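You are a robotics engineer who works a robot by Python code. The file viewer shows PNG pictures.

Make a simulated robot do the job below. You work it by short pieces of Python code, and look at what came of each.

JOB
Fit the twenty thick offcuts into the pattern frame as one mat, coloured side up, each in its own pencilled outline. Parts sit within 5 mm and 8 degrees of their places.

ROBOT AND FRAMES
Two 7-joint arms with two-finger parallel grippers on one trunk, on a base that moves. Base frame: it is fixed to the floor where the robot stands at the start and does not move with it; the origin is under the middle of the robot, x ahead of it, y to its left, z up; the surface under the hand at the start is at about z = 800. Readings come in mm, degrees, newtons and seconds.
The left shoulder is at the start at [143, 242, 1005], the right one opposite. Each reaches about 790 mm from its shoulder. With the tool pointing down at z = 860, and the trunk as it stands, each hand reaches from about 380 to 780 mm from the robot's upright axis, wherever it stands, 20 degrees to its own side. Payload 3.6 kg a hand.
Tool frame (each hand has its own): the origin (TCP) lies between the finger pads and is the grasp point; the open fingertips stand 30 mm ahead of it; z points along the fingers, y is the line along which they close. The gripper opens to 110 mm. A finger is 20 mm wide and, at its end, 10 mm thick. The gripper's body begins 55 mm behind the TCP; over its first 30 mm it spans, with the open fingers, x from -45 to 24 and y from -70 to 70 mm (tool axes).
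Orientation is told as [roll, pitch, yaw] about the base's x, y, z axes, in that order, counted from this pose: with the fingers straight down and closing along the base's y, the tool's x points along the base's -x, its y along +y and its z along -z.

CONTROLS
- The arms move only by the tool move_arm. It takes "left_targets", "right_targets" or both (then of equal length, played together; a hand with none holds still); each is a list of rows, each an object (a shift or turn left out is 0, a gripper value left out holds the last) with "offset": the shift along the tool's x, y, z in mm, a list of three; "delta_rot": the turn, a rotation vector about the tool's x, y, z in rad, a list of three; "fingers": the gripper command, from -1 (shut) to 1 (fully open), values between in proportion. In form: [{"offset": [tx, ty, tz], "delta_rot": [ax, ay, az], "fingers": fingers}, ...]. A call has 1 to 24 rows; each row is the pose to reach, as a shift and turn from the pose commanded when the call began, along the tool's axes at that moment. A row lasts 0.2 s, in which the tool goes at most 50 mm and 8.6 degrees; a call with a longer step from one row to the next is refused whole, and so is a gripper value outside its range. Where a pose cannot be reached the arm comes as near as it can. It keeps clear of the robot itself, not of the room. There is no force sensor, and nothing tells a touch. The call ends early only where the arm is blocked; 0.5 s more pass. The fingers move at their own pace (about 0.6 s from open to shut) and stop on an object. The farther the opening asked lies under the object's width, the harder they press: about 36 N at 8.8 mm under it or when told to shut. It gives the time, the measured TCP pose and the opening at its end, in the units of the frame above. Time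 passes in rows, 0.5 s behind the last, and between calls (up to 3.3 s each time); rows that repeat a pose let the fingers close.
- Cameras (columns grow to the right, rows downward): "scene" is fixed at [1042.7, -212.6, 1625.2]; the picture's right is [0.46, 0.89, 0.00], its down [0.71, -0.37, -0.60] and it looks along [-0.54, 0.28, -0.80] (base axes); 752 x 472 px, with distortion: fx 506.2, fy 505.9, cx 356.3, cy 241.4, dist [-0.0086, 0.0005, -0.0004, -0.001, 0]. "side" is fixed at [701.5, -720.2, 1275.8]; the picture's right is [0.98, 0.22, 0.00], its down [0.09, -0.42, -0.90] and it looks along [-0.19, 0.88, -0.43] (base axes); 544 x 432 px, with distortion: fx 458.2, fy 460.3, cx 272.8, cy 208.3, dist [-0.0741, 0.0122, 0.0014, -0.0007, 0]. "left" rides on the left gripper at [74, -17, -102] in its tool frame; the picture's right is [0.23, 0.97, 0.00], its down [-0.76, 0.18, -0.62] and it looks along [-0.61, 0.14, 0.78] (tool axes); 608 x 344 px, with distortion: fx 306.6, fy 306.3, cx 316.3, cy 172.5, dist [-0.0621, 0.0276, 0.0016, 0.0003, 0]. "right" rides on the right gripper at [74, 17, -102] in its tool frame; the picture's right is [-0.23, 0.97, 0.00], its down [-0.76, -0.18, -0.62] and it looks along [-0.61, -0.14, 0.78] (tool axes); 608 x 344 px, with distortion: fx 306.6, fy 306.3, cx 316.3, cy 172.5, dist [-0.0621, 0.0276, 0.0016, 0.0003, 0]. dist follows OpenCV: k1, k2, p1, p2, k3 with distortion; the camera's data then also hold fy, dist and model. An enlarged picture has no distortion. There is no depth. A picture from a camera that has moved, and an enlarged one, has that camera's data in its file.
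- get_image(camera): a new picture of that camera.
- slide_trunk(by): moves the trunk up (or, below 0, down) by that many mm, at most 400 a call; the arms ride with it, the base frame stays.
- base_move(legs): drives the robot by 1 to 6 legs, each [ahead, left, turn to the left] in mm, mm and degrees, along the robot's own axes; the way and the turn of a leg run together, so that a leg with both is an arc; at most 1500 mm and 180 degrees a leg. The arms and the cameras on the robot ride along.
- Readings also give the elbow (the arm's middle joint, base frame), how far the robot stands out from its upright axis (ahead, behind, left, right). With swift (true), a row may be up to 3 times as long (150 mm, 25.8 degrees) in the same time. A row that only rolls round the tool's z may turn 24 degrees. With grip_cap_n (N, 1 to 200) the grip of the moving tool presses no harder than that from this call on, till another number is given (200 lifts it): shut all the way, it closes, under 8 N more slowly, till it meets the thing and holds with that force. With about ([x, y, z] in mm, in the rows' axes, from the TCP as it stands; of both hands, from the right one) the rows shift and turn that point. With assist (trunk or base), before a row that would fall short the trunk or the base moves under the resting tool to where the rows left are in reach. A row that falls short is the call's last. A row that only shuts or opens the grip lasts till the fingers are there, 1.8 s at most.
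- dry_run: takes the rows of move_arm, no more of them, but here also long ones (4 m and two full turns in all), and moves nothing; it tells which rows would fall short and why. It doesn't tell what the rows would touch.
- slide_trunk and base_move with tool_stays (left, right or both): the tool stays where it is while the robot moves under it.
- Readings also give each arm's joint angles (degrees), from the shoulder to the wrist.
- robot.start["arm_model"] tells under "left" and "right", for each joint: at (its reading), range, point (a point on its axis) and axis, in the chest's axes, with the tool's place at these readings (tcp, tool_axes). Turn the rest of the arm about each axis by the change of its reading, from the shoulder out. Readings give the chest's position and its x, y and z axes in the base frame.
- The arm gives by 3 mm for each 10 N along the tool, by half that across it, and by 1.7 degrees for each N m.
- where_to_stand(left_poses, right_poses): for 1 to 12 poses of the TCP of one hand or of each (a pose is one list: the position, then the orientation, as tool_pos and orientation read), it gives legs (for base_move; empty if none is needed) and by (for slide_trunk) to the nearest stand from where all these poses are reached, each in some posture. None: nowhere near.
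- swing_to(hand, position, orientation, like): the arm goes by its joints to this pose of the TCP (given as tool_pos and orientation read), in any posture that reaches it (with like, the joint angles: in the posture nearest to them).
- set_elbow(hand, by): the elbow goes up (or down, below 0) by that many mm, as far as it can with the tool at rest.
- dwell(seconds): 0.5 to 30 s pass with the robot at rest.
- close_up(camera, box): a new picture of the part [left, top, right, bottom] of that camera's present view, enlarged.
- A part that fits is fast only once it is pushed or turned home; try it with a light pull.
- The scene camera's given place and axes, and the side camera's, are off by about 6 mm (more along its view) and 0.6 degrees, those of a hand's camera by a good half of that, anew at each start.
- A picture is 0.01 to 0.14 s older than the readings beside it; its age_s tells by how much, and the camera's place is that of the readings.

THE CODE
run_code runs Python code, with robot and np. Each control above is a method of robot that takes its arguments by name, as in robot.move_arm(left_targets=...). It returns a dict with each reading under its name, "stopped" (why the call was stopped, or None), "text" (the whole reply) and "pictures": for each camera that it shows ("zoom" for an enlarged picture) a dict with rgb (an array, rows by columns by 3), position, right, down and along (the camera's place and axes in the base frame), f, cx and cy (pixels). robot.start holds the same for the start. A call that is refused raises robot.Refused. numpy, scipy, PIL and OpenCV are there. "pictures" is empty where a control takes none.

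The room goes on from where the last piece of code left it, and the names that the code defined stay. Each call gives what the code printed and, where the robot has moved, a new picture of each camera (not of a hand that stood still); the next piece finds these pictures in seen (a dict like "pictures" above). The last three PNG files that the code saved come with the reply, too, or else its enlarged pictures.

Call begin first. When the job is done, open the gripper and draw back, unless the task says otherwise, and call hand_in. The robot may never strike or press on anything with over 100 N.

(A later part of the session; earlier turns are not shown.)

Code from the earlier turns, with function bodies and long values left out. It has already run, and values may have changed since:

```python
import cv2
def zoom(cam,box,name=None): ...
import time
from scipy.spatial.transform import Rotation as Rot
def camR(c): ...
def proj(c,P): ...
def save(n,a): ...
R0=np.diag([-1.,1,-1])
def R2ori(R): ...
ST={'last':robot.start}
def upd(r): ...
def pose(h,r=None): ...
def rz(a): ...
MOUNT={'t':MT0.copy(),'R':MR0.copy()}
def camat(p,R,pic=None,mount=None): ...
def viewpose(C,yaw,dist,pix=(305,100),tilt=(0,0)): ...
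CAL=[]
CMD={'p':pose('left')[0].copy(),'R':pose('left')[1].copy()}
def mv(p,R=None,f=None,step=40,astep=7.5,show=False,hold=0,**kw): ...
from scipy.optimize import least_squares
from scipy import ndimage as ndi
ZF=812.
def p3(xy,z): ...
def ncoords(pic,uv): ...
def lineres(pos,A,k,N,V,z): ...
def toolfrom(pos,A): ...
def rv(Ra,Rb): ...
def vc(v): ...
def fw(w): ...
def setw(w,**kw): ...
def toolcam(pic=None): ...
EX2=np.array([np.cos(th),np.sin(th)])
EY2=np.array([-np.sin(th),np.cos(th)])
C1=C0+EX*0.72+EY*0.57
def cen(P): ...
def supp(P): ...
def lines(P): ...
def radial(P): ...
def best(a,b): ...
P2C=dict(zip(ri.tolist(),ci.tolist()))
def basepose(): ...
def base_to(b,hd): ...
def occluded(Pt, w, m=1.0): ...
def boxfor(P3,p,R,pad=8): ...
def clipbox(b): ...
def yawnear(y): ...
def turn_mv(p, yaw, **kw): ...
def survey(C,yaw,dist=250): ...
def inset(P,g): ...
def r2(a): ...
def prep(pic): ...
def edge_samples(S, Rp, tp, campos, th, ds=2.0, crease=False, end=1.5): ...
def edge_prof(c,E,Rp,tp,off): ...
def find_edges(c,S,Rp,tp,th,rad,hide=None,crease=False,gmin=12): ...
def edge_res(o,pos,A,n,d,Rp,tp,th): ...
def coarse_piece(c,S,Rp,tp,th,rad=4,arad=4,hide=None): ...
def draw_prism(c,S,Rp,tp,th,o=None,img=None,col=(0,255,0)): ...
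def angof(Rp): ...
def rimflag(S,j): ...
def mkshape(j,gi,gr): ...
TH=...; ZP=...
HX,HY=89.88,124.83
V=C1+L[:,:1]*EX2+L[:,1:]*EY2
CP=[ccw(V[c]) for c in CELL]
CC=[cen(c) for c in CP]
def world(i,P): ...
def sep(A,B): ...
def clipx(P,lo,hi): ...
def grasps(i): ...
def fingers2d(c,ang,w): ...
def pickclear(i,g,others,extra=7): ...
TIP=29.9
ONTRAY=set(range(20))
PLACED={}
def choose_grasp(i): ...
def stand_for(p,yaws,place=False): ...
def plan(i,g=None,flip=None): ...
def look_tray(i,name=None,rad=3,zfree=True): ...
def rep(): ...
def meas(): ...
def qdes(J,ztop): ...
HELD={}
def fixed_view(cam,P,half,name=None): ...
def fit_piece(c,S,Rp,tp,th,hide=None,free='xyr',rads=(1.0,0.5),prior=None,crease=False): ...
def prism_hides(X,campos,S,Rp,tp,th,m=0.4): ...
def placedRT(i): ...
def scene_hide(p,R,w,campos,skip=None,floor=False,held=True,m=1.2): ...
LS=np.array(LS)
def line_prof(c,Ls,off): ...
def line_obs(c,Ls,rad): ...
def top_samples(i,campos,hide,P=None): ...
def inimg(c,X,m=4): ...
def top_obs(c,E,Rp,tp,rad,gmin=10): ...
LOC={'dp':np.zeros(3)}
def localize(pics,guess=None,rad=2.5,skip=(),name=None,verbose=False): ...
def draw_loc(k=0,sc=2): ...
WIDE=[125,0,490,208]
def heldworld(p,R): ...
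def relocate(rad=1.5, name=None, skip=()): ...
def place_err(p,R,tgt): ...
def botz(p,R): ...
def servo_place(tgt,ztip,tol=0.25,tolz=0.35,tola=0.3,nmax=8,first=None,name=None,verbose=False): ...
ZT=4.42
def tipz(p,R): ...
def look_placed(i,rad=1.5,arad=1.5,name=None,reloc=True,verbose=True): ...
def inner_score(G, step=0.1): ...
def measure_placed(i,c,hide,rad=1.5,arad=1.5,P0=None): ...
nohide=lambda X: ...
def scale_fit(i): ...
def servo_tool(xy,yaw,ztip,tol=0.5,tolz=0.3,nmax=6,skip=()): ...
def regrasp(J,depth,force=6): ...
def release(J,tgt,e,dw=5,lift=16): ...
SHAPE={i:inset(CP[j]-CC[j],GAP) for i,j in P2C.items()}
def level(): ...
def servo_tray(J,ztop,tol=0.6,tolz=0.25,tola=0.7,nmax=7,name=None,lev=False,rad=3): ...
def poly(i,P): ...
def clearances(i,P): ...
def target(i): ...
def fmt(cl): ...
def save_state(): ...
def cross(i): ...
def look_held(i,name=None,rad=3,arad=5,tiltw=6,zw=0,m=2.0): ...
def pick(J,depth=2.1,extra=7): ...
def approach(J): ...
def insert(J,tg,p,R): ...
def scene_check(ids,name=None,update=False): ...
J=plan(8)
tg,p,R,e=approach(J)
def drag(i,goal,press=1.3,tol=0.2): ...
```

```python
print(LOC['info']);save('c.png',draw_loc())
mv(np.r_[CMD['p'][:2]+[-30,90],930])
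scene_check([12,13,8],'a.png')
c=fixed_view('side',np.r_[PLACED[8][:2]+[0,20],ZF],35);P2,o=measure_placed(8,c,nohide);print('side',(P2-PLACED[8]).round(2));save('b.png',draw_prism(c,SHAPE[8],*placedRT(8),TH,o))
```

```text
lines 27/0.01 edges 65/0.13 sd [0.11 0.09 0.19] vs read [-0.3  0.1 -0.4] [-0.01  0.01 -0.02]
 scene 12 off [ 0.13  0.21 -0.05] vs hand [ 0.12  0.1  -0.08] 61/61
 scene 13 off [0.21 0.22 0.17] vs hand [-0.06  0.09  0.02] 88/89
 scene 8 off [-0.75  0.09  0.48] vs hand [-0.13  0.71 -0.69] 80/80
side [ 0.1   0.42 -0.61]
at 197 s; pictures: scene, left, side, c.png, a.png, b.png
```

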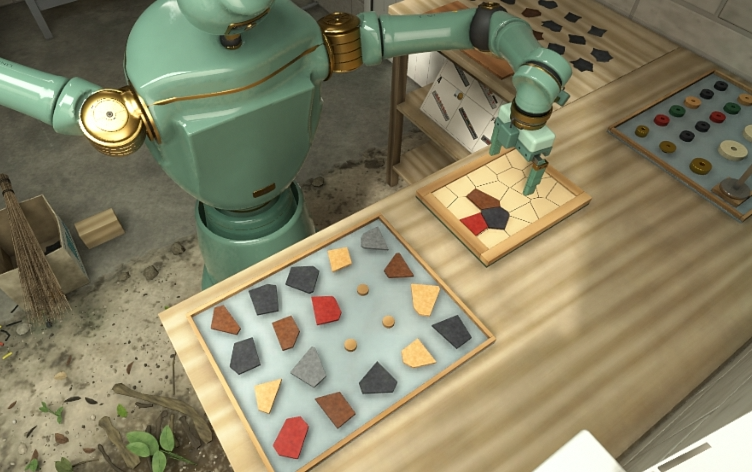

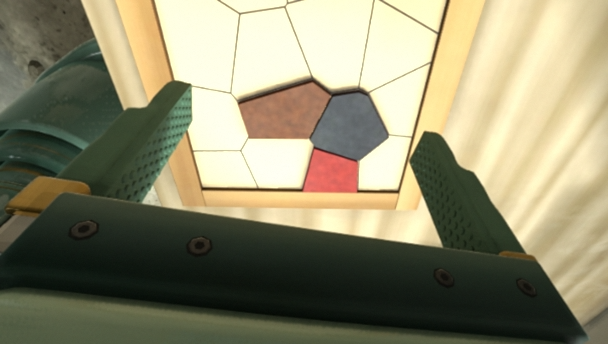

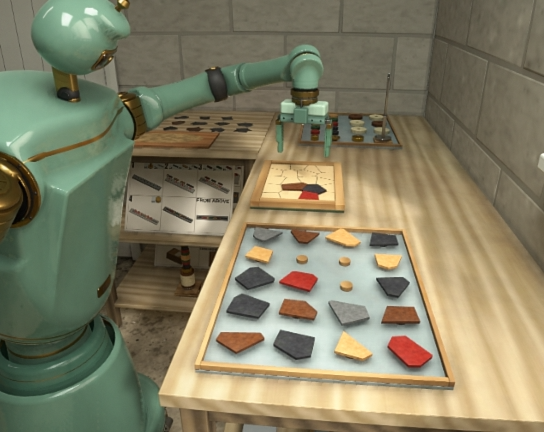

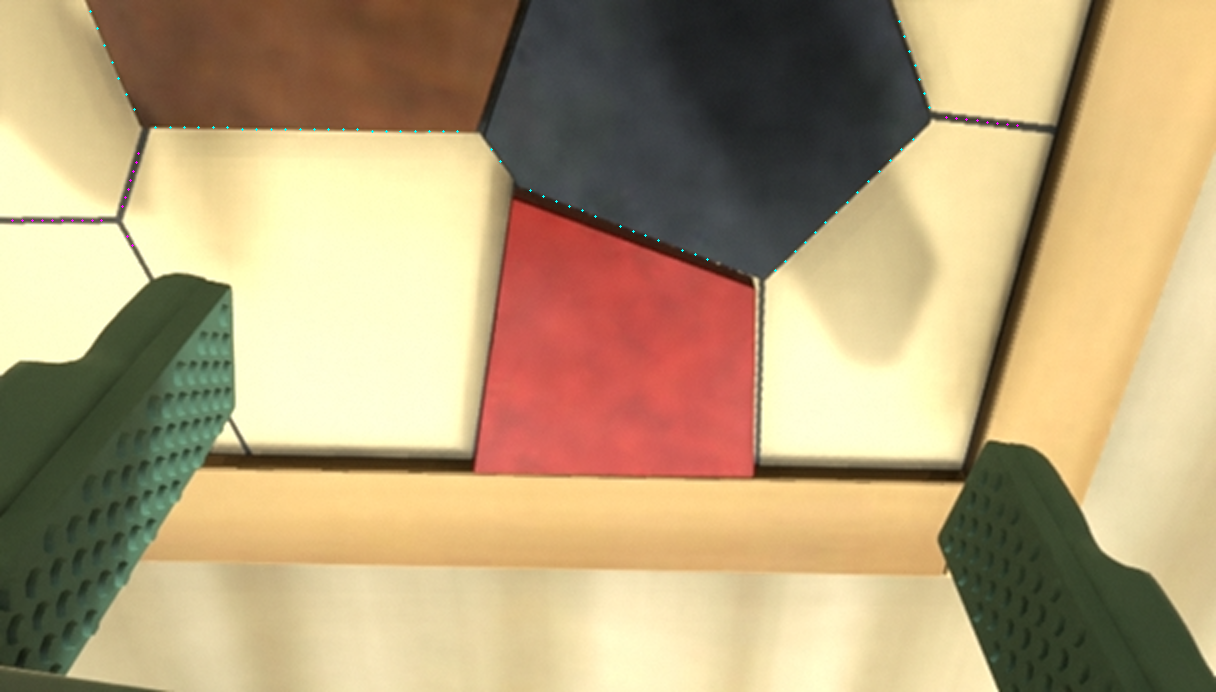

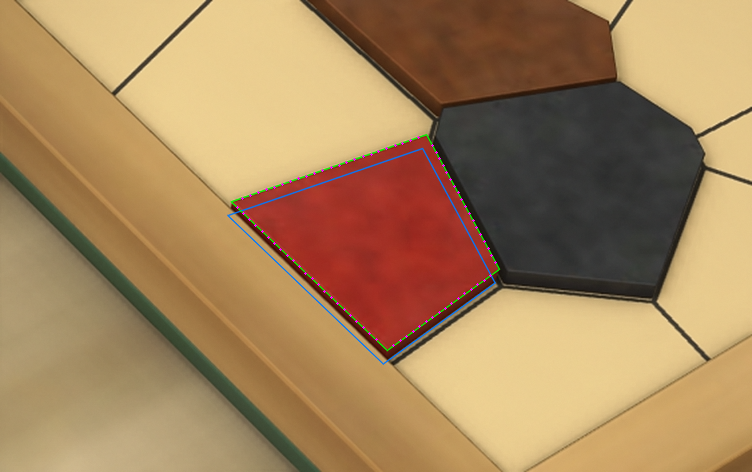

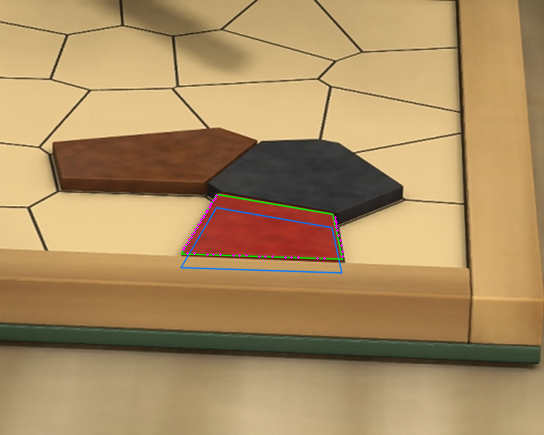

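```python
def obs_fixed(i,cam):
    c=fixed_view(cam,np.r_[PLACED[i][:2],ZF+ZT],40);P2,o=measure_placed(i,c,nohide,1.0,1.0);return P2,o,c
for i in (12,13,8):
    P2,o,c=obs_fixed(i,'scene');PLACED[i]=P2
    print(i,[(int(k),float(o['fac'][o['k']==k][0].round(2)),float(np.median(o['res'][o['k']==k]).round(2))) for k in np.unique(o['k'])])
mv(np.r_[PLACED[8][:2],ZF+TIP+22])
pics=[zoom('left',b) for b in ([125,0,490,208],[0,0,300,170],[308,0,608,170])]
def resid_report():
    pos=LOC['p']+LOC['R']@MOUNT['t'];A=MOUNT['R']@LOC['R'].T
    for i,o,nd,Rp,tp,c in LOC['obsP']:
        r=edge_res(o,pos,A,*nd,Rp,tp,TH);print('   piece',i,[(int(k),int((o['k']==k).sum()),float(o['fac'][o['k']==k][0].round(2)),float(np.median(r[o['k']==k]).round(2))) for k in np.unique(o['k'])])
    for k,N,uv,c in LOC['obsL']:
        r=lineres(pos,A,k,N,V,ZF);print('   lines',[(int(e),int((k==e).sum()),float(np.median(r[k==e]).round(2))) for e in np.unique(k)])
p,R=localize(pics[:1],skip=(8,),verbose=True);print(p,R2ori(R));resid_report()
p,R=localize(pics[1:],skip=(8,12,13),verbose=True);print(p,R2ori(R));resid_report()
p,R=localize(pics[1:],verbose=True);print(p,R2ori(R));resid_report()
save('a.png',np.hstack([draw_loc(0,1),draw_loc(1,1)]))
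```

```text
12 [(0, 0.85, 0.07), (2, -0.57, 0.04), (3, -0.88, 0.04), (4, -0.79, 0.03), (6, 0.52, 0.0)]
13 [(0, 0.79, -0.03), (1, -0.32, -0.02), (2, -0.94, 0.04), (3, -0.46, -0.07), (4, 0.76, 0.1)]
8 [(0, 0.42, -0.06), (1, -0.52, -0.02), (2, -0.67, -0.03), (3, 0.68, -0.02)]
 loc lines 27/0.01 edges 53/0.15 sd [0.11 0.09 0.19] vs read [0.3 0.  0.7] [-0.01  0.02  0.05]
[567.16730484 300.10638638 872.4320969 ] [ -0.01782678   0.18855308 -94.75451402]
   piece 12 [(0, 14, -0.38, -0.06), (1, 8, -0.13, 0.17), (5, 2, -0.26, 0.3)]
   piece 13 [(3, 7, -0.49, -0.0), (4, 22, -0.26, 0.23)]
   lines [(0, 11, -0.01), (1, 1, 0.01), (2, 7, -0.0), (29, 8, -0.01)]
 loc lines 37/0.01 edges 0/0.00 sd [0.26 0.18 0.59] vs read [ 0.2 -0.1  0.5] [-0.    0.02  0.07]
[567.061963   300.0260728  872.20423091] [ -0.02125948   0.19454534 -94.72710762]
   lines [(0, 22, -0.0), (1, 1, 0.0), (2, 6, -0.0)]
   lines [(29, 8, -0.0)]
 loc lines 37/0.02 edges 102/0.23 sd [0.1  0.08 0.16] vs read [ 0.2 -0.1  0.5] [-0.    0.05  0.06]
[567.13126717 300.0391902  872.21289328] [ -0.05017793   0.19387455 -94.74022353]
   piece 12 [(5, 2, -0.26, 0.33), (6, 1, -0.33, 0.45)]
   piece 13 [(3, 7, -0.49, 0.09), (4, 22, -0.26, 0.28)]
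   piece 8 [(2, 18, -0.04, 0.32), (3, 5, -0.65, 0.38)]
   piece 12 [(0, 14, -0.38, -0.12), (1, 9, -0.13, 0.1), (6, 2, -0.33, 0.4)]
   piece 8 [(0, 12, -0.11, 0.23), (1, 2, 0.34, -0.44), (3, 8, -0.65, 0.09)]
   lines [(0, 22, -0.01), (1, 1, 0.03), (2, 6, -0.02)]
   lines [(29, 8, -0.0)]
at 198 s; pictures: scene, left, side, a.png
```

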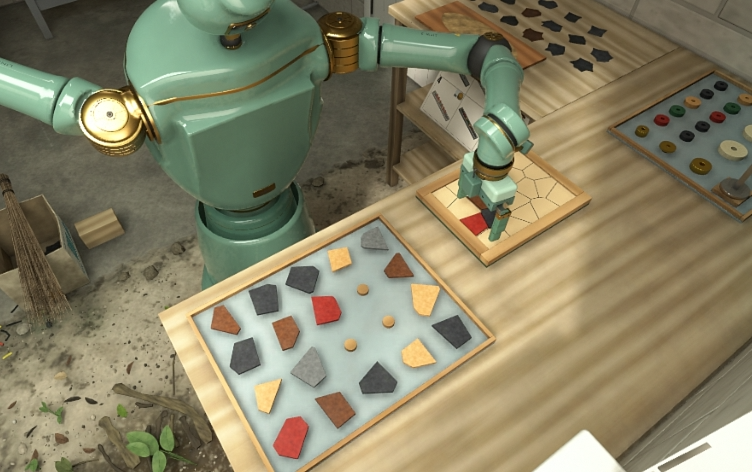

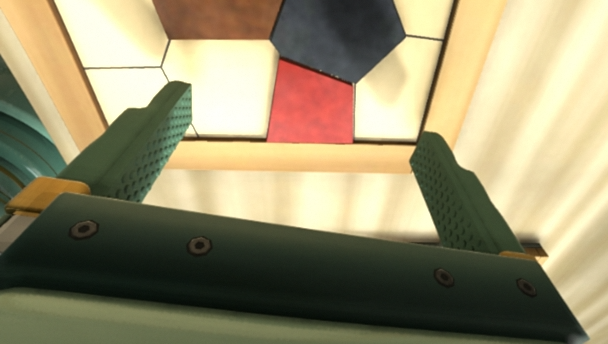

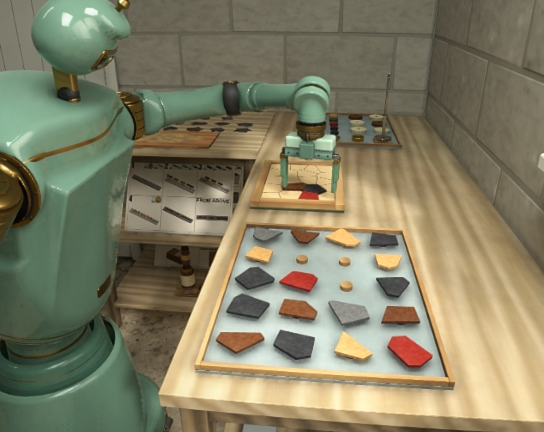

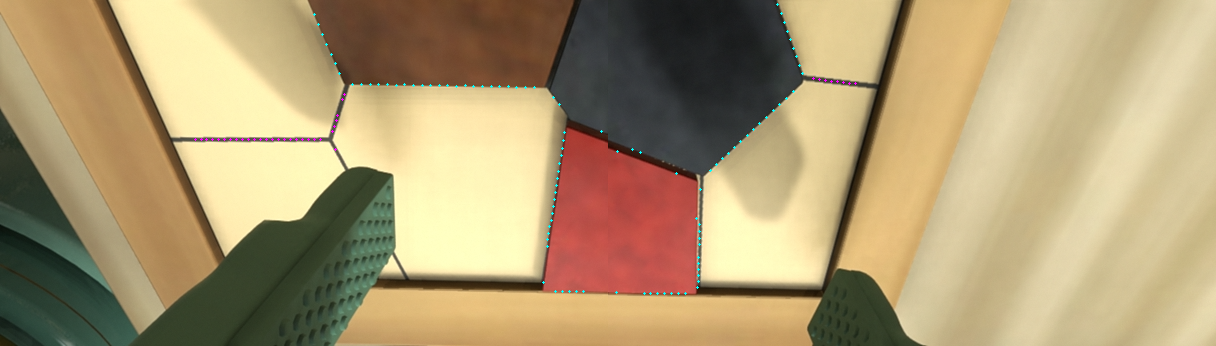

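```python
CV=[]
Cc=np.r_[CC[11]+[-18,-5],ZF]
mv(np.r_[CMD['p'][:2],900])
for yaw,dist in [(265,210),(215,200),(170,215),(120,200),(70,210),(25,200)]:
    p,R=viewpose(Cc,yaw,dist);turn_mv(p,yaw)
    pics=[zoom('left',b) for b in ([130,0,330,114],[290,0,490,114],[130,100,330,214],[290,100,490,214])]
    p,R=localize(pics,skip=(8,12,13),verbose=True);CV.append((p,R,pics))
OBS=[]
def cams_all():
    out=[(camat(p,R,q),(lambda p,R:lambda X:occluded((X-p)@R,110,1.5))(p,R)) for p,R,pics in CV for q in pics]
    return out
mv(np.r_[CMD['p'][:2]+[0,110],950],[0,0,60])
CS=cams_all()+[(fixed_view('scene',np.r_[Cc[:2],ZF],50),nohide),(fixed_view('side',np.r_[Cc[:2],ZF],45),nohide)]
ids=[8,12,13];zt=ZT
for it in range(3):
    OBS=[];ZT=zt
    for ci,(c,hide) in enumerate(CS):
        for i in ids:
            E,Rp,tp=top_samples(i,c['position'],hide)
            if len(E): E=E[inimg(c,E[:,2:5]@Rp.T+tp)]
            if len(E): o=top_obs(c,E,Rp,tp,0.6 if it==0 else 0.45);OBS.append((ci,i,o))
    def f(x,det=False):
        out=[]
        for ci,i,o in OBS:
            c=CS[ci][0];P=PLACED[i]+x[3*ids.index(i):3*ids.index(i)+3]
            r=edge_res(o,np.array(c['position']),camR(c),*lines(SHAPE[i]),rz(np.radians(P[2])),np.r_[P[:2],ZF+ZT+x[9]],TH)
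            out.append(r if det else (r-x[10])*((o['fac']<0)&(o['fac']>-1.1)))
        return out if det else np.concatenate(out)
    s=least_squares(f,np.zeros(11),loss='cauchy',f_scale=0.12);det=f(s.x,True)
    for k,i in enumerate(ids): PLACED[i]=PLACED[i]+s.x[3*k:3*k+3]
    zt=ZT+s.x[9];print('ZT',zt,'size',s.x[10],[(i,(PLACED[i]-np.r_[CC[P2C[i]],0]).round(2)) for i in ids])
ZT=zt
for i in ids:
    rows=[]
    for (ci,ii,o),r in zip(OBS,det):
        if ii==i:
            for k in np.unique(o['k']):
                m=o['k']==k
                if m.sum()>3: rows.append((round(float(o['fac'][m][0]),2),round(float(np.median(r[m])),2),int(k),ci))
    print(i,sorted(rows))
```

```text
loc lines 152/0.01 edges 0/0.00 sd [0.08 0.09 0.1 ] vs read [0.1 0.4 0.2] [-0.01  0.07  0.06]
 loc lines 191/0.01 edges 0/0.00 sd [0.06 0.06 0.08] vs read [0.8 0.5 0.3] [ 0.04 -0.01  0.01]
 loc lines 252/0.01 edges 0/0.00 sd [0.05 0.05 0.05] vs read [0.1 0.  0.4] [ 0.06 -0.16  0.07]
 loc lines 210/0.01 edges 0/0.00 sd [0.07 0.05 0.05] vs read [ 0.6 -0.5  0.9] [ 0.04 -0.01 -0.07]
 loc lines 274/0.01 edges 0/0.00 sd [0.07 0.05 0.08] vs read [-0.2 -0.7  0.3] [-0.19 -0.05  0.19]
 loc lines 266/0.01 edges 0/0.00 sd [0.07 0.05 0.08] vs read [-0.   0.5  1. ] [ 0.01 -0.09  0.05]
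ZT 4.717926829439074 size -0.03297983948838125 [(8, array([-0.6 , -0.19,  0.5 ])), (12, array([ 0.16, -0.16, -0.  ])), (13, array([0.34, 0.07, 0.05]))]
ZT 4.757432205724053 size -0.03629662275749729 [(8, array([-0.57, -0.23,  0.53])), (12, array([ 0.18, -0.17, -0.02])), (13, array([0.36, 0.06, 0.07]))]
ZT 4.750790322897819 size -0.026526088460142424 [(8, array([-0.56, -0.24,  0.54])), (12, array([ 0.19, -0.16, -0.02])), (13, array([0.36, 0.05, 0.07]))]
8 [(-2.2, -0.15, 1, 25), (-0.84, 0.38, 3, 2), (-0.84, 0.38, 3, 3), (-0.67, -0.13, 2, 24), (-0.66, 0.42, 3, 7), (-0.6, -0.28, 0, 22), (-0.6, -0.23, 0, 20), (-0.53, -0.11, 2, 25), (-0.52, -0.02, 2, 11), (-0.52, 0.04, 1, 24), (-0.39, -0.01, 1, 16), (-0.39, 0.01, 1, 17), (-0.37, 0.06, 2, 13), (-0.36, 0.02, 2, 6), (-0.36, 0.04, 2, 7), (-0.32, 0.06, 0, 16), (-0.27, 0.35, 3, 11), (-0.27, 0.4, 3, 9), (-0.25, -0.07, 1, 22), (-0.25, -0.01, 1, 20), (-0.22, 0.33, 0, 25), (-0.2, -0.0, 1, 12), (-0.2, 0.02, 1, 13), (-0.14, 0.38, 3, 20), (0.34, -0.15, 0, 9), (0.35, -0.18, 2, 20), (0.42, 0.05, 0, 24), (0.51, -0.11, 1, 5), (0.51, -0.11, 1, 6), (0.51, -0.08, 1, 7), (0.57, -0.1, 1, 2), (0.57, -0.09, 1, 3), (0.68, -0.04, 3, 24)]
12 [(-1.27, -0.45, 1, 25), (-1.01, -0.05, 4, 25), (-0.88, 0.02, 3, 24), (-0.79, -0.01, 4, 24), (-0.71, -0.26, 1, 22), (-0.71, -0.18, 1, 23), (-0.62, 0.06, 3, 14), (-0.59, -0.26, 1, 18), (-0.59, 0.05, 3, 18), (-0.59, 0.05, 3, 19), (-0.56, 0.01, 6, 2), (-0.56, 0.04, 6, 3), (-0.53, -0.29, 0, 3), (-0.51, -0.05, 4, 10), (-0.51, -0.02, 4, 11), (-0.51, 0.02, 4, 8), (-0.5, -0.06, 6, 7), (-0.5, -0.02, 6, 6), (-0.5, 0.03, 6, 5), (-0.45, -0.04, 4, 14), (-0.45, -0.02, 4, 15), (-0.45, 0.04, 4, 12), (-0.45, 0.06, 4, 13), (-0.41, -0.34, 0, 22), (-0.3, 0.22, 3, 23), (-0.3, 0.23, 3, 8), (-0.29, -0.11, 4, 6), (-0.29, -0.1, 4, 4), (-0.29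, -0.1, 4, 7), (-0.29, -0.07, 4, 5), (-0.22, 0.01, 1, 14), (-0.22, 0.02, 1, 12), (-0.19, -0.06, 6, 9), (-0.19, -0.05, 6, 11), (-0.14, 0.08, 0, 5), (-0.1, -0.07, 4, 18), (-0.1, -0.05, 4, 16), (-0.1, -0.05, 4, 19), (-0.1, -0.04, 4, 17), (0.33, -0.15, 3, 0), (0.33, -0.13, 3, 1), (0.4, -0.08, 6, 17), (0.4, -0.06, 6, 16), (0.52, -0.1, 6, 24), (0.85, 0.12, 0, 24), (1.54, 0.28, 0, 25), (2.19, 0.29, 6, 25)]
13 [(-2.38, -0.4, 2, 25), (-0.94, -0.06, 2, 24), (-0.78, -0.04, 3, 10), (-0.78, -0.03, 3, 6), (-0.78, -0.03, 3, 11), (-0.71, 0.02, 2, 14), (-0.71, 0.04, 2, 15), (-0.62, -0.01, 2, 19), (-0.6, -0.27, 1, 18), (-0.6, -0.24, 1, 19), (-0.58, -0.2, 1, 23), (-0.53, -0.09, 4, 2), (-0.53, -0.03, 3, 15), (-0.46, -0.1, 3, 24), (-0.43, -0.06, 3, 2), (-0.43, 0.03, 3, 0), (-0.43, 0.04, 2, 10), (-0.33, -0.08, 4, 7), (-0.33, -0.03, 4, 6), (-0.32, -0.16, 1, 14), (-0.32, -0.05, 1, 24), (-0.31, -0.31, 2, 23), (-0.31, -0.29, 2, 21), (-0.26, 0.04, 0, 20), (-0.26, 0.04, 0, 21), (-0.26, 0.07, 0, 23), (-0.26, 0.08, 0, 22), (-0.12, -0.11, 0, 2), (-0.12, -0.08, 0, 0), (-0.12, -0.08, 0, 1), (-0.1, -0.04, 3, 17), (-0.1, 0.06, 3, 19), (-0.08, -0.13, 2, 6), (-0.08, -0.1, 2, 4), (0.3, -0.2, 0, 4), (0.3, -0.15, 0, 6), (0.3, -0.13, 0, 7), (0.33, -0.39, 1, 4), (0.38, 0.2, 4, 15), (0.43, 0.13, 4, 17), (0.46, -0.12, 0, 13), (0.46, -0.1, 0, 12), (0.46, -0.05, 0, 14), (0.46, -0.05, 0, 15), (0.52, -0.07, 0, 8), (0.52, -0.02, 0, 11), (0.52, 0.0, 0, 10), (0.76, 0.22, 4, 24), (0.79, 0.03, 0, 24), (1.0, 0.01, 0, 25)]
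at 210 s; pictures: scene, left, side, 611_zoom.png, 613_zoom.png, 614_zoom.png
```

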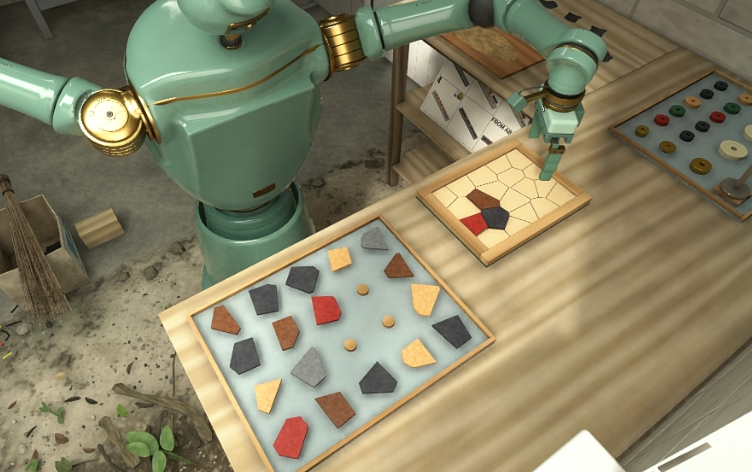

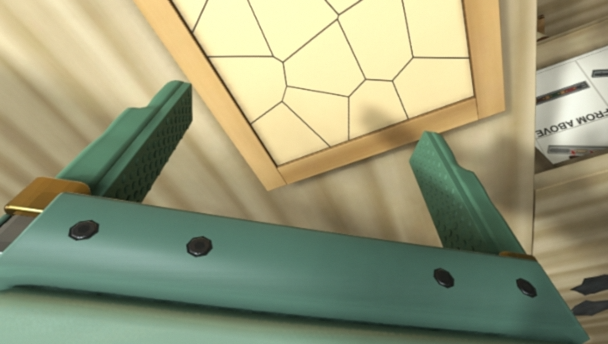

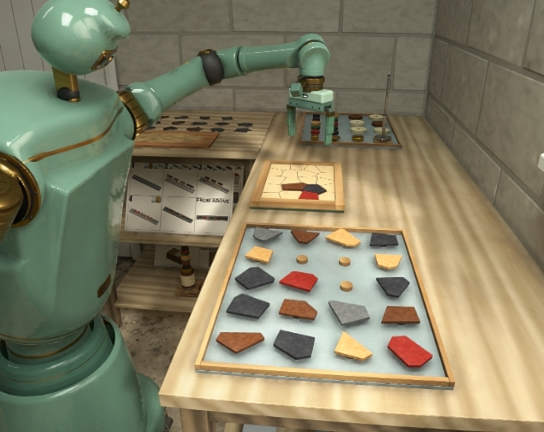

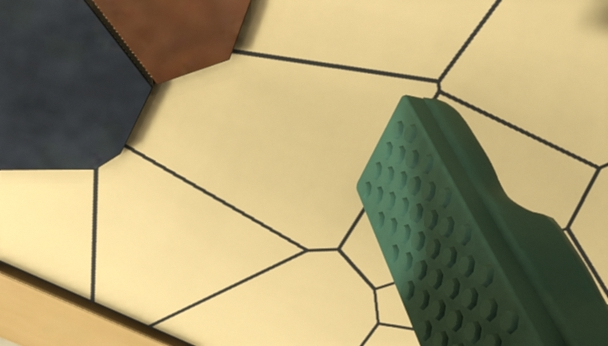

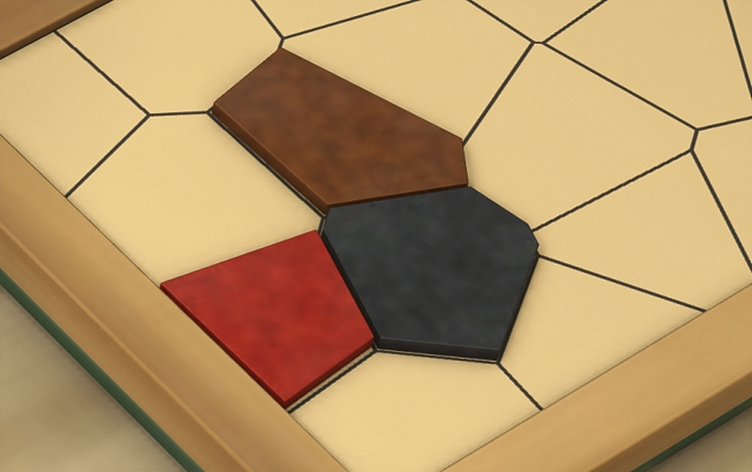

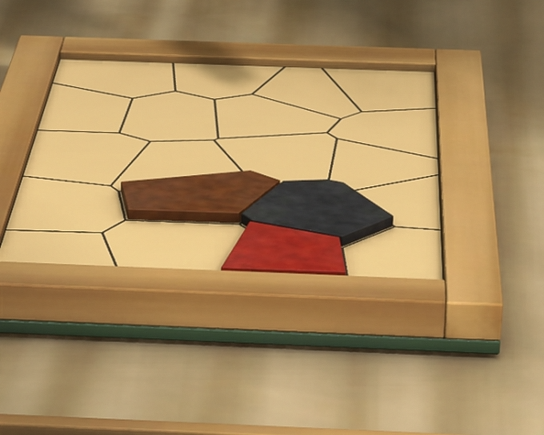

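```python
def overlay(c,i,sc=3,pad=12):
    Rp,tp=placedRT(i);u=proj(c,p3(SHAPE[i],0)@Rp.T+tp);lo=np.maximum(np.floor(u.min(0)-pad),0).astype(int);hi=np.ceil(u.max(0)+pad).astype(int)
    img=cv2.resize(c['rgb'][lo[1]:hi[1],lo[0]:hi[0]],None,fx=sc,fy=sc,interpolation=cv2.INTER_CUBIC);S=SHAPE[i]
    for a,b in zip(S,np.roll(S,-1,0)):
        for t in np.linspace(0,1,9):
            v=(proj(c,np.r_[a+(b-a)*t,0]@Rp.T+tp)-lo+0.5)*sc-0.5;cv2.circle(img,tuple(np.round(v).astype(int).tolist()),1,(0,255,0),-1)
    return img
mv(np.r_[CMD['p'][:2],905])
p,R=viewpose(np.r_[PLACED[8][:2]+[0,15],ZF],200,175);turn_mv(p,200)
p,R=localize([zoom('left',b) for b in ([0,0,300,170],[308,0,608,170],WIDE)],skip=(8,12,13),verbose=True)
q=zoom('left',[float(b) for b in clipbox(boxfor(p3(world(8,PLACED[8]),ZF+ZT),p,R,12))]);c=camat(p,R,q)
save('a.png',overlay(c,8));save('b.png',overlay(fixed_view('scene',np.r_[PLACED[8][:2],ZF],35),8))
print(SHAPE[8],(CP[10]-C1)@np.c_[EX2,EY2])
```

```text
loc lines 147/0.01 edges 0/0.00 sd [0.07 0.08 0.16] vs read [-0.  -0.1  0.4] [ 0.11 -0.05 -0.04]
[[ 26.46155672 -17.09718783]
 [ 19.81430425  17.02436797]
 [-18.30582123  26.02570502]
 [-22.72335531 -22.47512458]] [[  52.33904474 -124.83      ]
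 [  49.34603453  -89.06572399]
 [  11.32890201  -75.58378033]
 [   1.35955191 -124.83      ]]
at 216 s; pictures: scene, left, side, a.png, b.png
```

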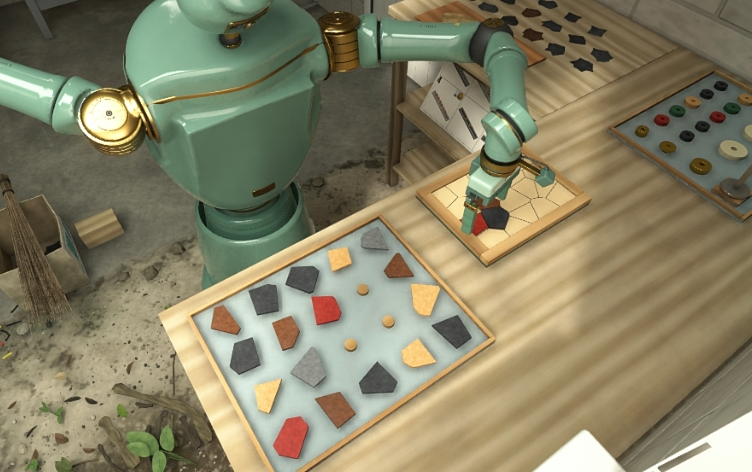

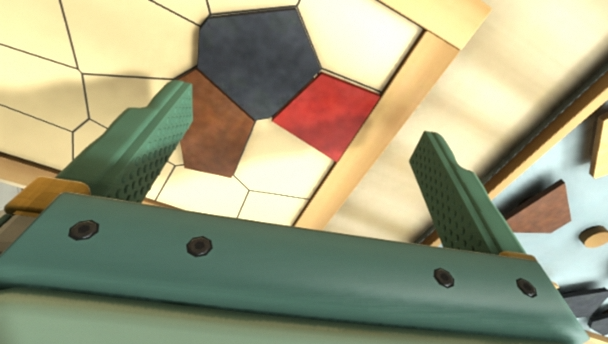

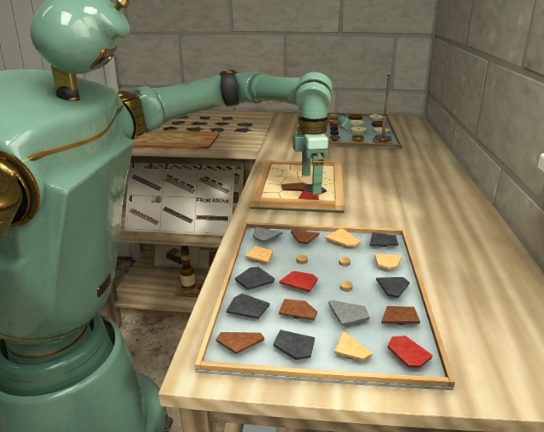

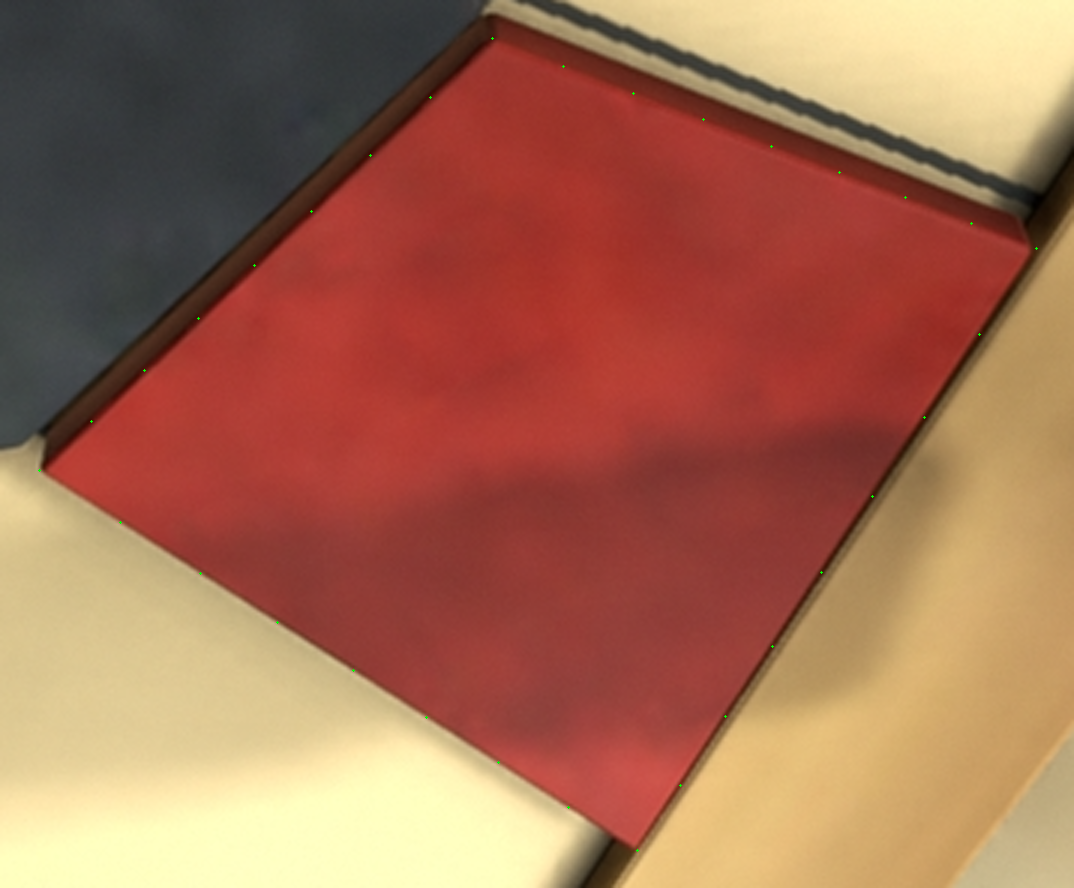

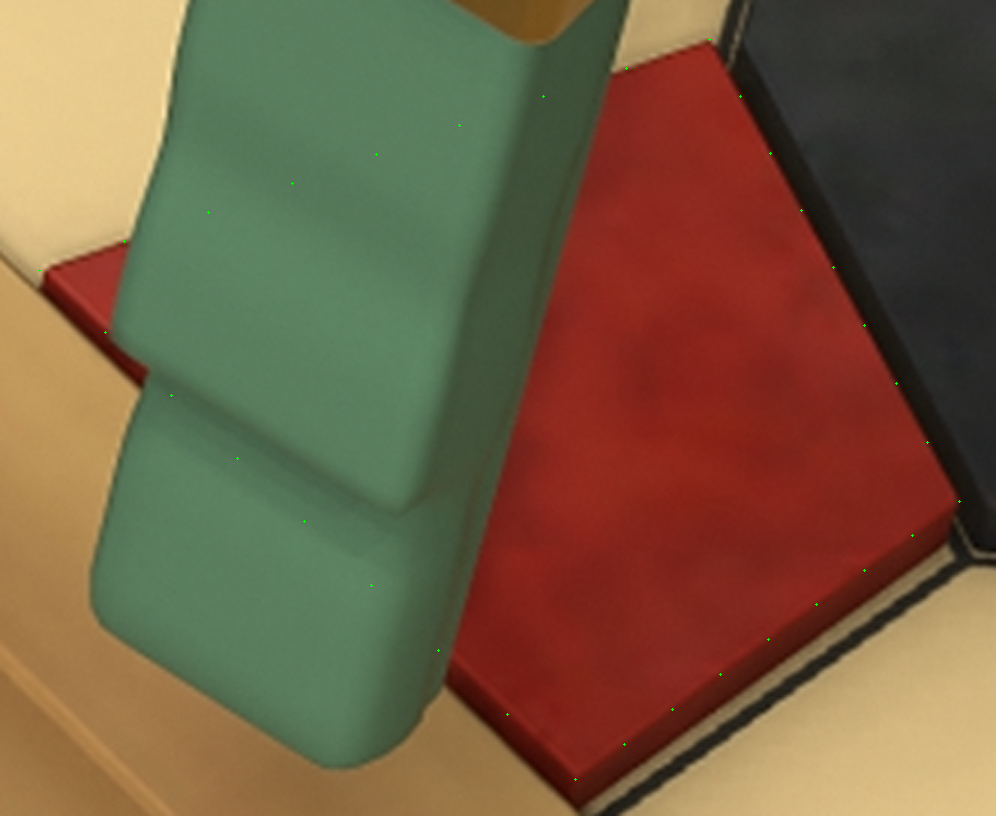

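```python
SIDES=[(-EX2,EY2,HX,HY),(EX2,EY2,HX,HY),(-EY2,EX2,HY,HX),(EY2,EX2,HY,HX)]
def rim_samples(c,side,dist,z,ds=3.0):
    n,t,h,l=SIDES[side];s=np.arange(-l+5,l-5,ds);X=p3(C1+n*(h+dist)+s[:,None]*t,ZF+z)
    fac=((X[0,:2]-c['position'][:2])@n)/(c['position'][2]-ZF-z)
    E=np.c_[np.full(len(s),side),0*s,X,np.tile(np.r_[n,0],(len(s),1)),np.full(len(s),fac)]
    return E[inimg(c,X,8)]
def strongest(c,E,rad,gmin):
    off=np.arange(-rad-.1,rad+.101,0.05);G=edge_prof(c,E,np.eye(3),np.zeros(3),off);ok=~np.isnan(G).any(1);E=E[ok];G=G[ok]
    m=G.argmax(1);ok=(m>1)&(m<len(off)-2)&(G.max(1)>gmin);return E[ok],off[m[ok]],G.max(1)[ok]
views=[(c,(lambda p,R:lambda X:occluded((X-p)@R,110,3))(*toolfrom(v['pos'],v['A']))) for v in CAL for c in vc(v)]
out={}
for nm,dist,z in (('inner',0.2,3.8),('outer',21.5,3.8)):
    for side in range(4):
        rows=[]
        for c,hide in views:
            E=rim_samples(c,side,dist,z)
            if len(E): E=E[~hide(E[:,2:5])]
            if len(E)<6: continue
            if nm=='inner' and 0<E[0,8]<0.3: continue
            E,o,g=strongest(c,E,0.9 if nm=='inner' else 2.5,8)
            if len(E)>5: rows.append((round(float(E[0,8]),2),round(float(np.median(o)),2),round(float(np.median(np.abs(o-np.median(o)))),2),int(np.median(g))))
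        print(nm,side,sorted(rows)[::2])
```

```text
inner 0 [(-0.13, -0.25, 0.0, 213), (0.34, -0.2, 0.05, 83), (0.35, -0.25, 0.05, 109), (0.37, -0.25, 0.0, 108), (0.69, -0.42, 0.05, 83), (0.7, -0.55, 0.05, 88), (0.73, -0.45, 0.05, 84), (0.85, -0.5, 0.1, 80), (0.86, -0.65, 0.05, 73), (1.37, -0.72, 0.08, 58)]
inner 1 [(-0.43, 0.7, 0.05, 111), (-0.09, -0.3, 0.0, 236), (-0.02, -0.4, 0.1, 301), (0.3, 0.0, 0.1, 189), (0.35, -0.05, 0.0, 201), (0.36, -0.05, 0.05, 196), (0.55, -0.07, 0.08, 155), (0.69, -0.15, 0.05, 142), (0.72, -0.05, 0.1, 151), (0.83, -0.25, 0.1, 140), (0.83, 0.05, 0.08, 134)]
inner 2 [(0.54, -0.3, 0.05, 188), (0.62, 0.05, 0.1, 173), (0.67, -0.25, 0.03, 183), (0.96, -0.25, 0.15, 135)]
inner 3 [(0.36, -0.2, 0.05, 76), (0.44, -0.27, 0.03, 78), (0.62, -0.4, 0.05, 73), (0.82, -0.55, 0.05, 52), (0.9, -0.5, 0.1, 44), (1.38, -0.75, 0.05, 36)]
outer 0 [(0.09, 0.17, 0.02, 129), (0.26, 0.15, 0.0, 178), (0.38, -0.2, 0.05, 36), (0.41, -0.15, 0.05, 85), (0.43, -0.23, 0.02, 71), (0.44, -0.15, 0.05, 86), (0.77, 0.35, 0.05, 22), (0.82, 0.25, 0.1, 23), (0.93, 0.3, 0.1, 19), (0.95, 0.25, 0.05, 17), (1.48, 1.75, 0.15, 85)]
outer 1 [(-0.0, 0.55, 0.0, 129), (0.06, 0.5, 0.0, 129), (0.15, 0.4, 0.0, 59), (0.35, 0.3, 0.05, 58), (0.38, 0.35, 0.0, 62), (0.43, 0.35, 0.05, 24), (0.43, 0.35, 0.05, 61), (0.77, 0.15, 0.05, 19), (0.91, 0.1, 0.1, 16), (0.91, 0.3, 0.2, 16)]
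outer 2 [(0.62, -0.35, 0.05, 38), (0.72, -0.25, 0.05, 32)]
outer 3 [(0.44, 0.2, 0.05, 228), (0.52, 0.2, 0.05, 210), (1.48, 0.25, 0.1, 20)]
at 216 s; pictures: none, as the robot has not moved
```

```python
def top_obs(c,E,Rp,tp,rad,gmin=10):
    off=np.arange(-rad-.1,rad+.101,0.05);G=edge_prof(c,E,Rp,tp,off);ok=~np.isnan(G).any(1);E=E[ok];G=G[ok]
    pk=np.zeros(G.shape,bool);pk[:,2:-2]=(G[:,2:-2]>=G[:,1:-3])&(G[:,2:-2]>G[:,3:-1])&(G[:,2:-2]>=G[:,:-4])&(G[:,2:-2]>=G[:,4:])
    pk&=(G>gmin)&(G>0.5*G.max(1,initial=0)[:,None]);ok=pk.any(1);E,G,pk=E[ok],G[ok],pk[ok];m=pk.argmax(1) if len(E) else np.zeros(0,int);i=np.arange(len(m))
    a,b,cc=G[i,m-2],G[i,m],G[i,m+2];o=off[m]+np.clip(0.1*0.5*(a-cc)/np.minimum(a-2*b+cc,-1e-6),-.1,.1)
    uv=proj(c,(E[:,2:5]+o[:,None]*E[:,5:8])@Rp.T+tp).reshape(-1,2)
    return {'k':E[:,0].astype(int),'l':E[:,1],'N':ncoords(c,uv),'g':b,'uv':uv,'fac':E[:,8]}
RIMB=[(-0.1,-0.5),(0.05,-0.25),(-0.25,0),(-0.02,-0.55)]
def rim_set(c,hide):
    out=[]
    for side in range(4):
        E=rim_samples(c,side,0.2,3.8)
        if len(E)==0 or not 0.3<E[0,8]<1.1: continue
        E[:,2:5]+=E[:,5:8]*(RIMB[side][0]+RIMB[side][1]*E[0,8]);E=E[~hide(E[:,2:5])]
        for i in PLACED:
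            n,d=lines(poly(i,PLACED[i]));E=E[(E[:,2:4]@n.T-d).max(1)>4] if len(E) else E
        if len(E): out.append(E)
    return np.vstack(out) if out else np.zeros((0,9))
RB=np.array([0.1,0.1,0.55])
def localize(pics,guess=None,rad=2.5,skip=(),name=None,verbose=False):
    pr,Rr=pose('left');pr=pr+RB;w=ST['last']['left_gripper_width']
    p,R=(pr.copy(),Rr) if guess is None else (np.array(guess,float),Rr)
    for q in pics: prep(q)
    def sets(p,R,m):
        out=[]
        for q in pics:
            c=camat(p,R,q);X=p3(LS[:,1:3],ZF);Ls=LS[inimg(c,X)];Ls=Ls[~scene_hide(p,R,w,c['position'],floor=True,m=m+1)(p3(Ls[:,1:3],ZF))];Ps=[];hd=scene_hide(p,R,w,c['position'],m=m)
            for i in PLACED:
                if i in skip: continue
                E,Rp,tp=top_samples(i,c['position'],hd)
                if len(E): E=E[inimg(c,E[:,2:5]@Rp.T+tp)&(np.abs(E[:,8])<1.15)&~rimflag(SHAPE[i],P2C[i])[E[:,0].astype(int)]]
                if len(E): Ps.append((i,E,Rp,tp))
            out.append((c,Ls,Ps,rim_set(c,hd)))
        return out
    if rad>0:
        g=np.arange(-rad,rad+.01,0.2);X=np.stack(np.meshgrid(g,g,np.arange(-1.8,1.81,0.3),indexing='ij'),-1).reshape(-1,3);Rr_=rad*1.42+2*1.2+2.2;off=np.arange(-Rr_,Rr_,0.1);score=np.zeros(len(X))
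        def acc(G,Nn,Pw,cp):
            # a camera shift X makes a landmark appear moved by this much along its normal
            sl=((Pw[:,:2]-cp[:2])*Nn).sum(1)/(cp[2]-Pw[:,2]);Jm=-np.c_[Nn,sl];sc_=np.zeros(len(X))
            for a in range(len(Nn)): sc_+=G[a][np.clip(np.round((X@Jm[a]+Rr_)/0.1).astype(int),0,len(off)-1)]
            return sc_
        for c,Ls,Ps,Er in sets(p,R,2.2):
            cp=c['position']
            if len(Ls):
                I=line_prof(c,Ls,off);G=np.nan_to_num(np.clip(np.minimum(np.roll(I,9,1),np.roll(I,-9,1))-I,0,None)/np.maximum(I,40));score+=acc(ndi.gaussian_filter1d(np.minimum(G,1),2,axis=1),Ls[:,3:5],p3(Ls[:,1:3],ZF),cp)*14
            for i,E,Rp,tp in Ps:
                score+=acc(inner_score(edge_prof(c,E,Rp,tp,off))*np.where(E[:,8]<0,1,0.6)[:,None],(E[:,5:8]@Rp.T)[:,:2],E[:,2:5]@Rp.T+tp,cp)
        p=p+X[score.argmax()]
    for rd in (0.6,0.45,0.4):
        obsL=[];obsP=[];obsR=[]
        for c,Ls,Ps,Er in sets(p,R,1.4):
            if len(Ls):
                k,uv=line_obs(c,Ls,rd)
                if len(k): obsL.append((k,ncoords(c,uv),uv,c))
            for i,E,Rp,tp in Ps:
                o=top_obs(c,E,Rp,tp,min(rd,0.5))
                if len(o['k']): obsP.append((i,o,lines(SHAPE[i]),Rp,tp,c))
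            if len(Er):
                Er,o,g=strongest(c,Er,0.55,15)
                if len(Er): obsR.append((Er,ncoords(c,proj(c,Er[:,2:5]+o[:,None]*Er[:,5:8]))))
        wp=np.concatenate([np.where(o['fac']<0,0.5,0.25) for i,o,*_ in obsP]+[[]])
        def f(x,det=False):
            pp=p+x[:3];RR=Rot.from_rotvec(np.radians(x[3:])).as_matrix()@R;pos=pp+RR@MOUNT['t'];A=MOUNT['R']@RR.T
            rl=np.concatenate([lineres(pos,A,k,N,V,ZF) for k,N,_,_ in obsL]+[[]])
            rp=np.concatenate([edge_res(o,pos,A,*nd,Rp,tp,TH) for i,o,nd,Rp,tp,_ in obsP]+[[]]);rr=[[]]
            for E,N in obsR:
                D=N@A;rr.append(((pos+D*((E[:,4]-pos[2])/D[:,2])[:,None]-E[:,2:5])*E[:,5:8]).sum(1))
            rr=np.concatenate(rr)
            if det: return pp,RR,rl,rp,rr
            a=rl/0.12;b=rp/0.2;e=rr/0.2
            return np.r_[a/(1+a*a)**0.35,wp*b/(1+b*b)**0.35,0.35*e/(1+e*e)**0.35,(pp-pr)/0.7,rv(RR,Rr)/0.08]
        s=least_squares(f,np.zeros(6));p,R,rl,rp,rr=f(s.x,True)
    sd=np.sqrt(np.diag(np.linalg.inv(s.jac.T@s.jac)));md=lambda r:np.median(np.abs(r)) if len(r) else 0
    info='lines %d/%.2f edges %d/%.2f rim %d/%.2f sd %s vs read %s'%(len(rl),md(rl),len(rp),md(rp),len(rr),md(rr),sd[:3].round(2),(p-pr).round(1))
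    if verbose: print(' loc',info)
    LOC.update(p=p,R=R,info=info,sd=sd,nl=len(rl),np=len(rp),pics=pics,obsL=obsL,obsP=obsP,cmd=CMD['p'].copy())
    if name: save(name,draw_loc())
    return p,R
HALVES=([10,0,340,188],[280,10,608,222])
def widepics(): return [zoom('left',b) for b in HALVES]
def relocate(rad=1.6,name=None,skip=()):
    g=LOC['p']+CMD['p']-LOC['cmd'];pr=pose('left')[0]+RB
    if np.abs(g-pr).max()>3: g=pr;rad=max(rad,2.4)
    return localize(widepics(),guess=(g+pr)/2,rad=rad,name=name,skip=skip)
_draw1=draw_loc if 'sc' in draw_loc.__code__.co_varnames else _draw1
def draw_loc(): return np.hstack([_draw1(k,1) for k in range(len(LOC['pics']))])
def approach(J):
    i=J['i'];mv(np.r_[CMD['p'][:2],905],step=25)
    base_to(J['b2'],J['h2'])
    turn_mv(np.r_[J['pl'][:2],895],J['y2'],step=30)
    mv(np.r_[J['pl'][:2],ZF+TIP+16],step=20)
    mv(CMD['p']+[0,0,-2],level())
    t0=HELD['t'].copy();Rq,tq,o=look_held(i,rad=0,tiltw=30,zw=40)
    if np.abs(tq-t0).max()>0.35 or len(o['k'])<25: raise RuntimeError('moved in the hand?')
    p,R=localize(widepics(),rad=2.4,verbose=True)
    tg=target(i);print(' target',(tg-np.r_[CC[J['j']],0]).round(2),fmt(clearances(i,tg)))
    zt=max(tipz(p,R)-botz(p,R)+5.9,7.5)
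    p,R,e=servo_place(tg,zt,tol=0.35,tolz=0.7,tola=0.3,first=(p,R),name='c.png')
    return tg,p,R,e
def insert(J,tg,p,R):
    i=J['i']
    for k in range(3):
        p,R,e=servo_place(tg,5.5,first=(p,R),tol=0.4,tolz=0.45,tola=0.4,nmax=5)
        upd(robot.move_arm(left_targets=[{'fingers':-1}]*3));p2,R=relocate();print(' at rest moved',(p2-p).round(2));d=np.abs(p2-p).max();p=p2;e=place_err(p,R,tg)
        if np.hypot(*e[:2])<0.45 and tipz(p,R)<6.1: break
    t0=HELD['t'].copy();Rq,tq,o=look_held(i,rad=0,tiltw=30,zw=40)
    cl=clearances(i,tg-e);print(' clear',fmt(cl),'slip',(tq-t0).round(2))
    if min(list(cl.values())+[9])<0.1 or np.abs(tq-t0).max()>0.4 or len(o['k'])<25: raise RuntimeError('check before release')
    return release(J,tg,e)
t0=time.time();p,R=localize(widepics(),verbose=True);print(time.time()-t0)
J=plan(6);pick(J);scene_check([12,13,8]);tg,p,R,e=approach(J);insert(J,tg,p,R);save_state();print(time.time()-t0)
```

```text
loc lines 114/0.01 edges 220/0.08 rim 27/0.19 sd [0.07 0.07 0.13] vs read [-0.1 -0.2  0. ]
3.650660276412964
PICK 6 cell 15 k 4 w 58.5 clear [ 5.7 80.8]
 tray servo 1 [-0.29  0.26 -0.87] -0.14 n 85 0.035 tilt [-0.4   0.02] z read -0.1
 tray servo 3 [-0.16 -0.44 -0.02] -0.12 n 85 0.041 tilt [-0.4   0.02] z read -0.45
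 expect [-0.01  2.79 27.84]
 held t [ 0.08  2.58 27.97] tilt [-0.06  0.34] ang 173.79 n 62 0.015 w 58.1
 scene 12 off [ 0.34 -0.01 -0.04] vs hand [ 0.15  0.15 -0.02] 61/61
 scene 13 off [ 0.39 -0.01  0.19] vs hand [ 0.03 -0.07  0.11] 88/89
 scene 8 off [-0.56 -0.13  0.49] vs hand [ 0.01  0.12 -0.05] 80/80
 held t [ 0.07  2.63 27.97] tilt [-0.06  0.34] ang 173.84 n 61 0.022 w 58.1
 loc lines 116/0.01 edges 58/0.20 rim 0/0.00 sd [0.12 0.07 0.14] vs read [-0.3  0.3  1. ]
 target [-0.09  0.1   0.  ] {'rim0': 0.63, 'rim3': 0.66, 8: 1.42, 12: 0.71}
 servo 7 err [-0.06  0.19 -0.16] tip 7.96 bottom 5.16 tooltilt [ 0.11 -0.19] lines 109/0.01 edges 52/0.18 rim 0/0.00 sd [0.12 0.07 0.14] vs read [-0.5  1.5 -0. ]
 servo 2 err [ 0.06 -0.24 -0.11] tip 5.28 bottom 2.47 tooltilt [ 0.13 -0.18] lines 105/0.01 edges 48/0.22 rim 0/0.00 sd [0.12 0.07 0.14] vs read [ 0.2  0.  -0.1]
 at rest moved [0.04 0.06 0.11]
 held t [ 0.1   2.67 27.98] tilt [-0.07  0.35] ang 173.87 n 62 0.035 w 58.1
 clear {'rim0': 0.56, 'rim3': 0.9, 8: 1.52, 12: 0.46} slip [0.02 0.09 0.  ]
 hand moved at opening [ 0.09  0.43 -0.05]
 piece 6 off [-0.3   0.52  0.12] edges [(0, 27, 0.05), (1, 8, -0.23), (2, 14, 0.05), (3, 16, 0.28), (4, 17, -0.01)]
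 landed vs predicted [-0.18  0.13 -0.03] in tool [-0.17 -0.15]
102.63885712623596
at 241 s; pictures: scene, right, left, side, b.png, c.png, a.png
```

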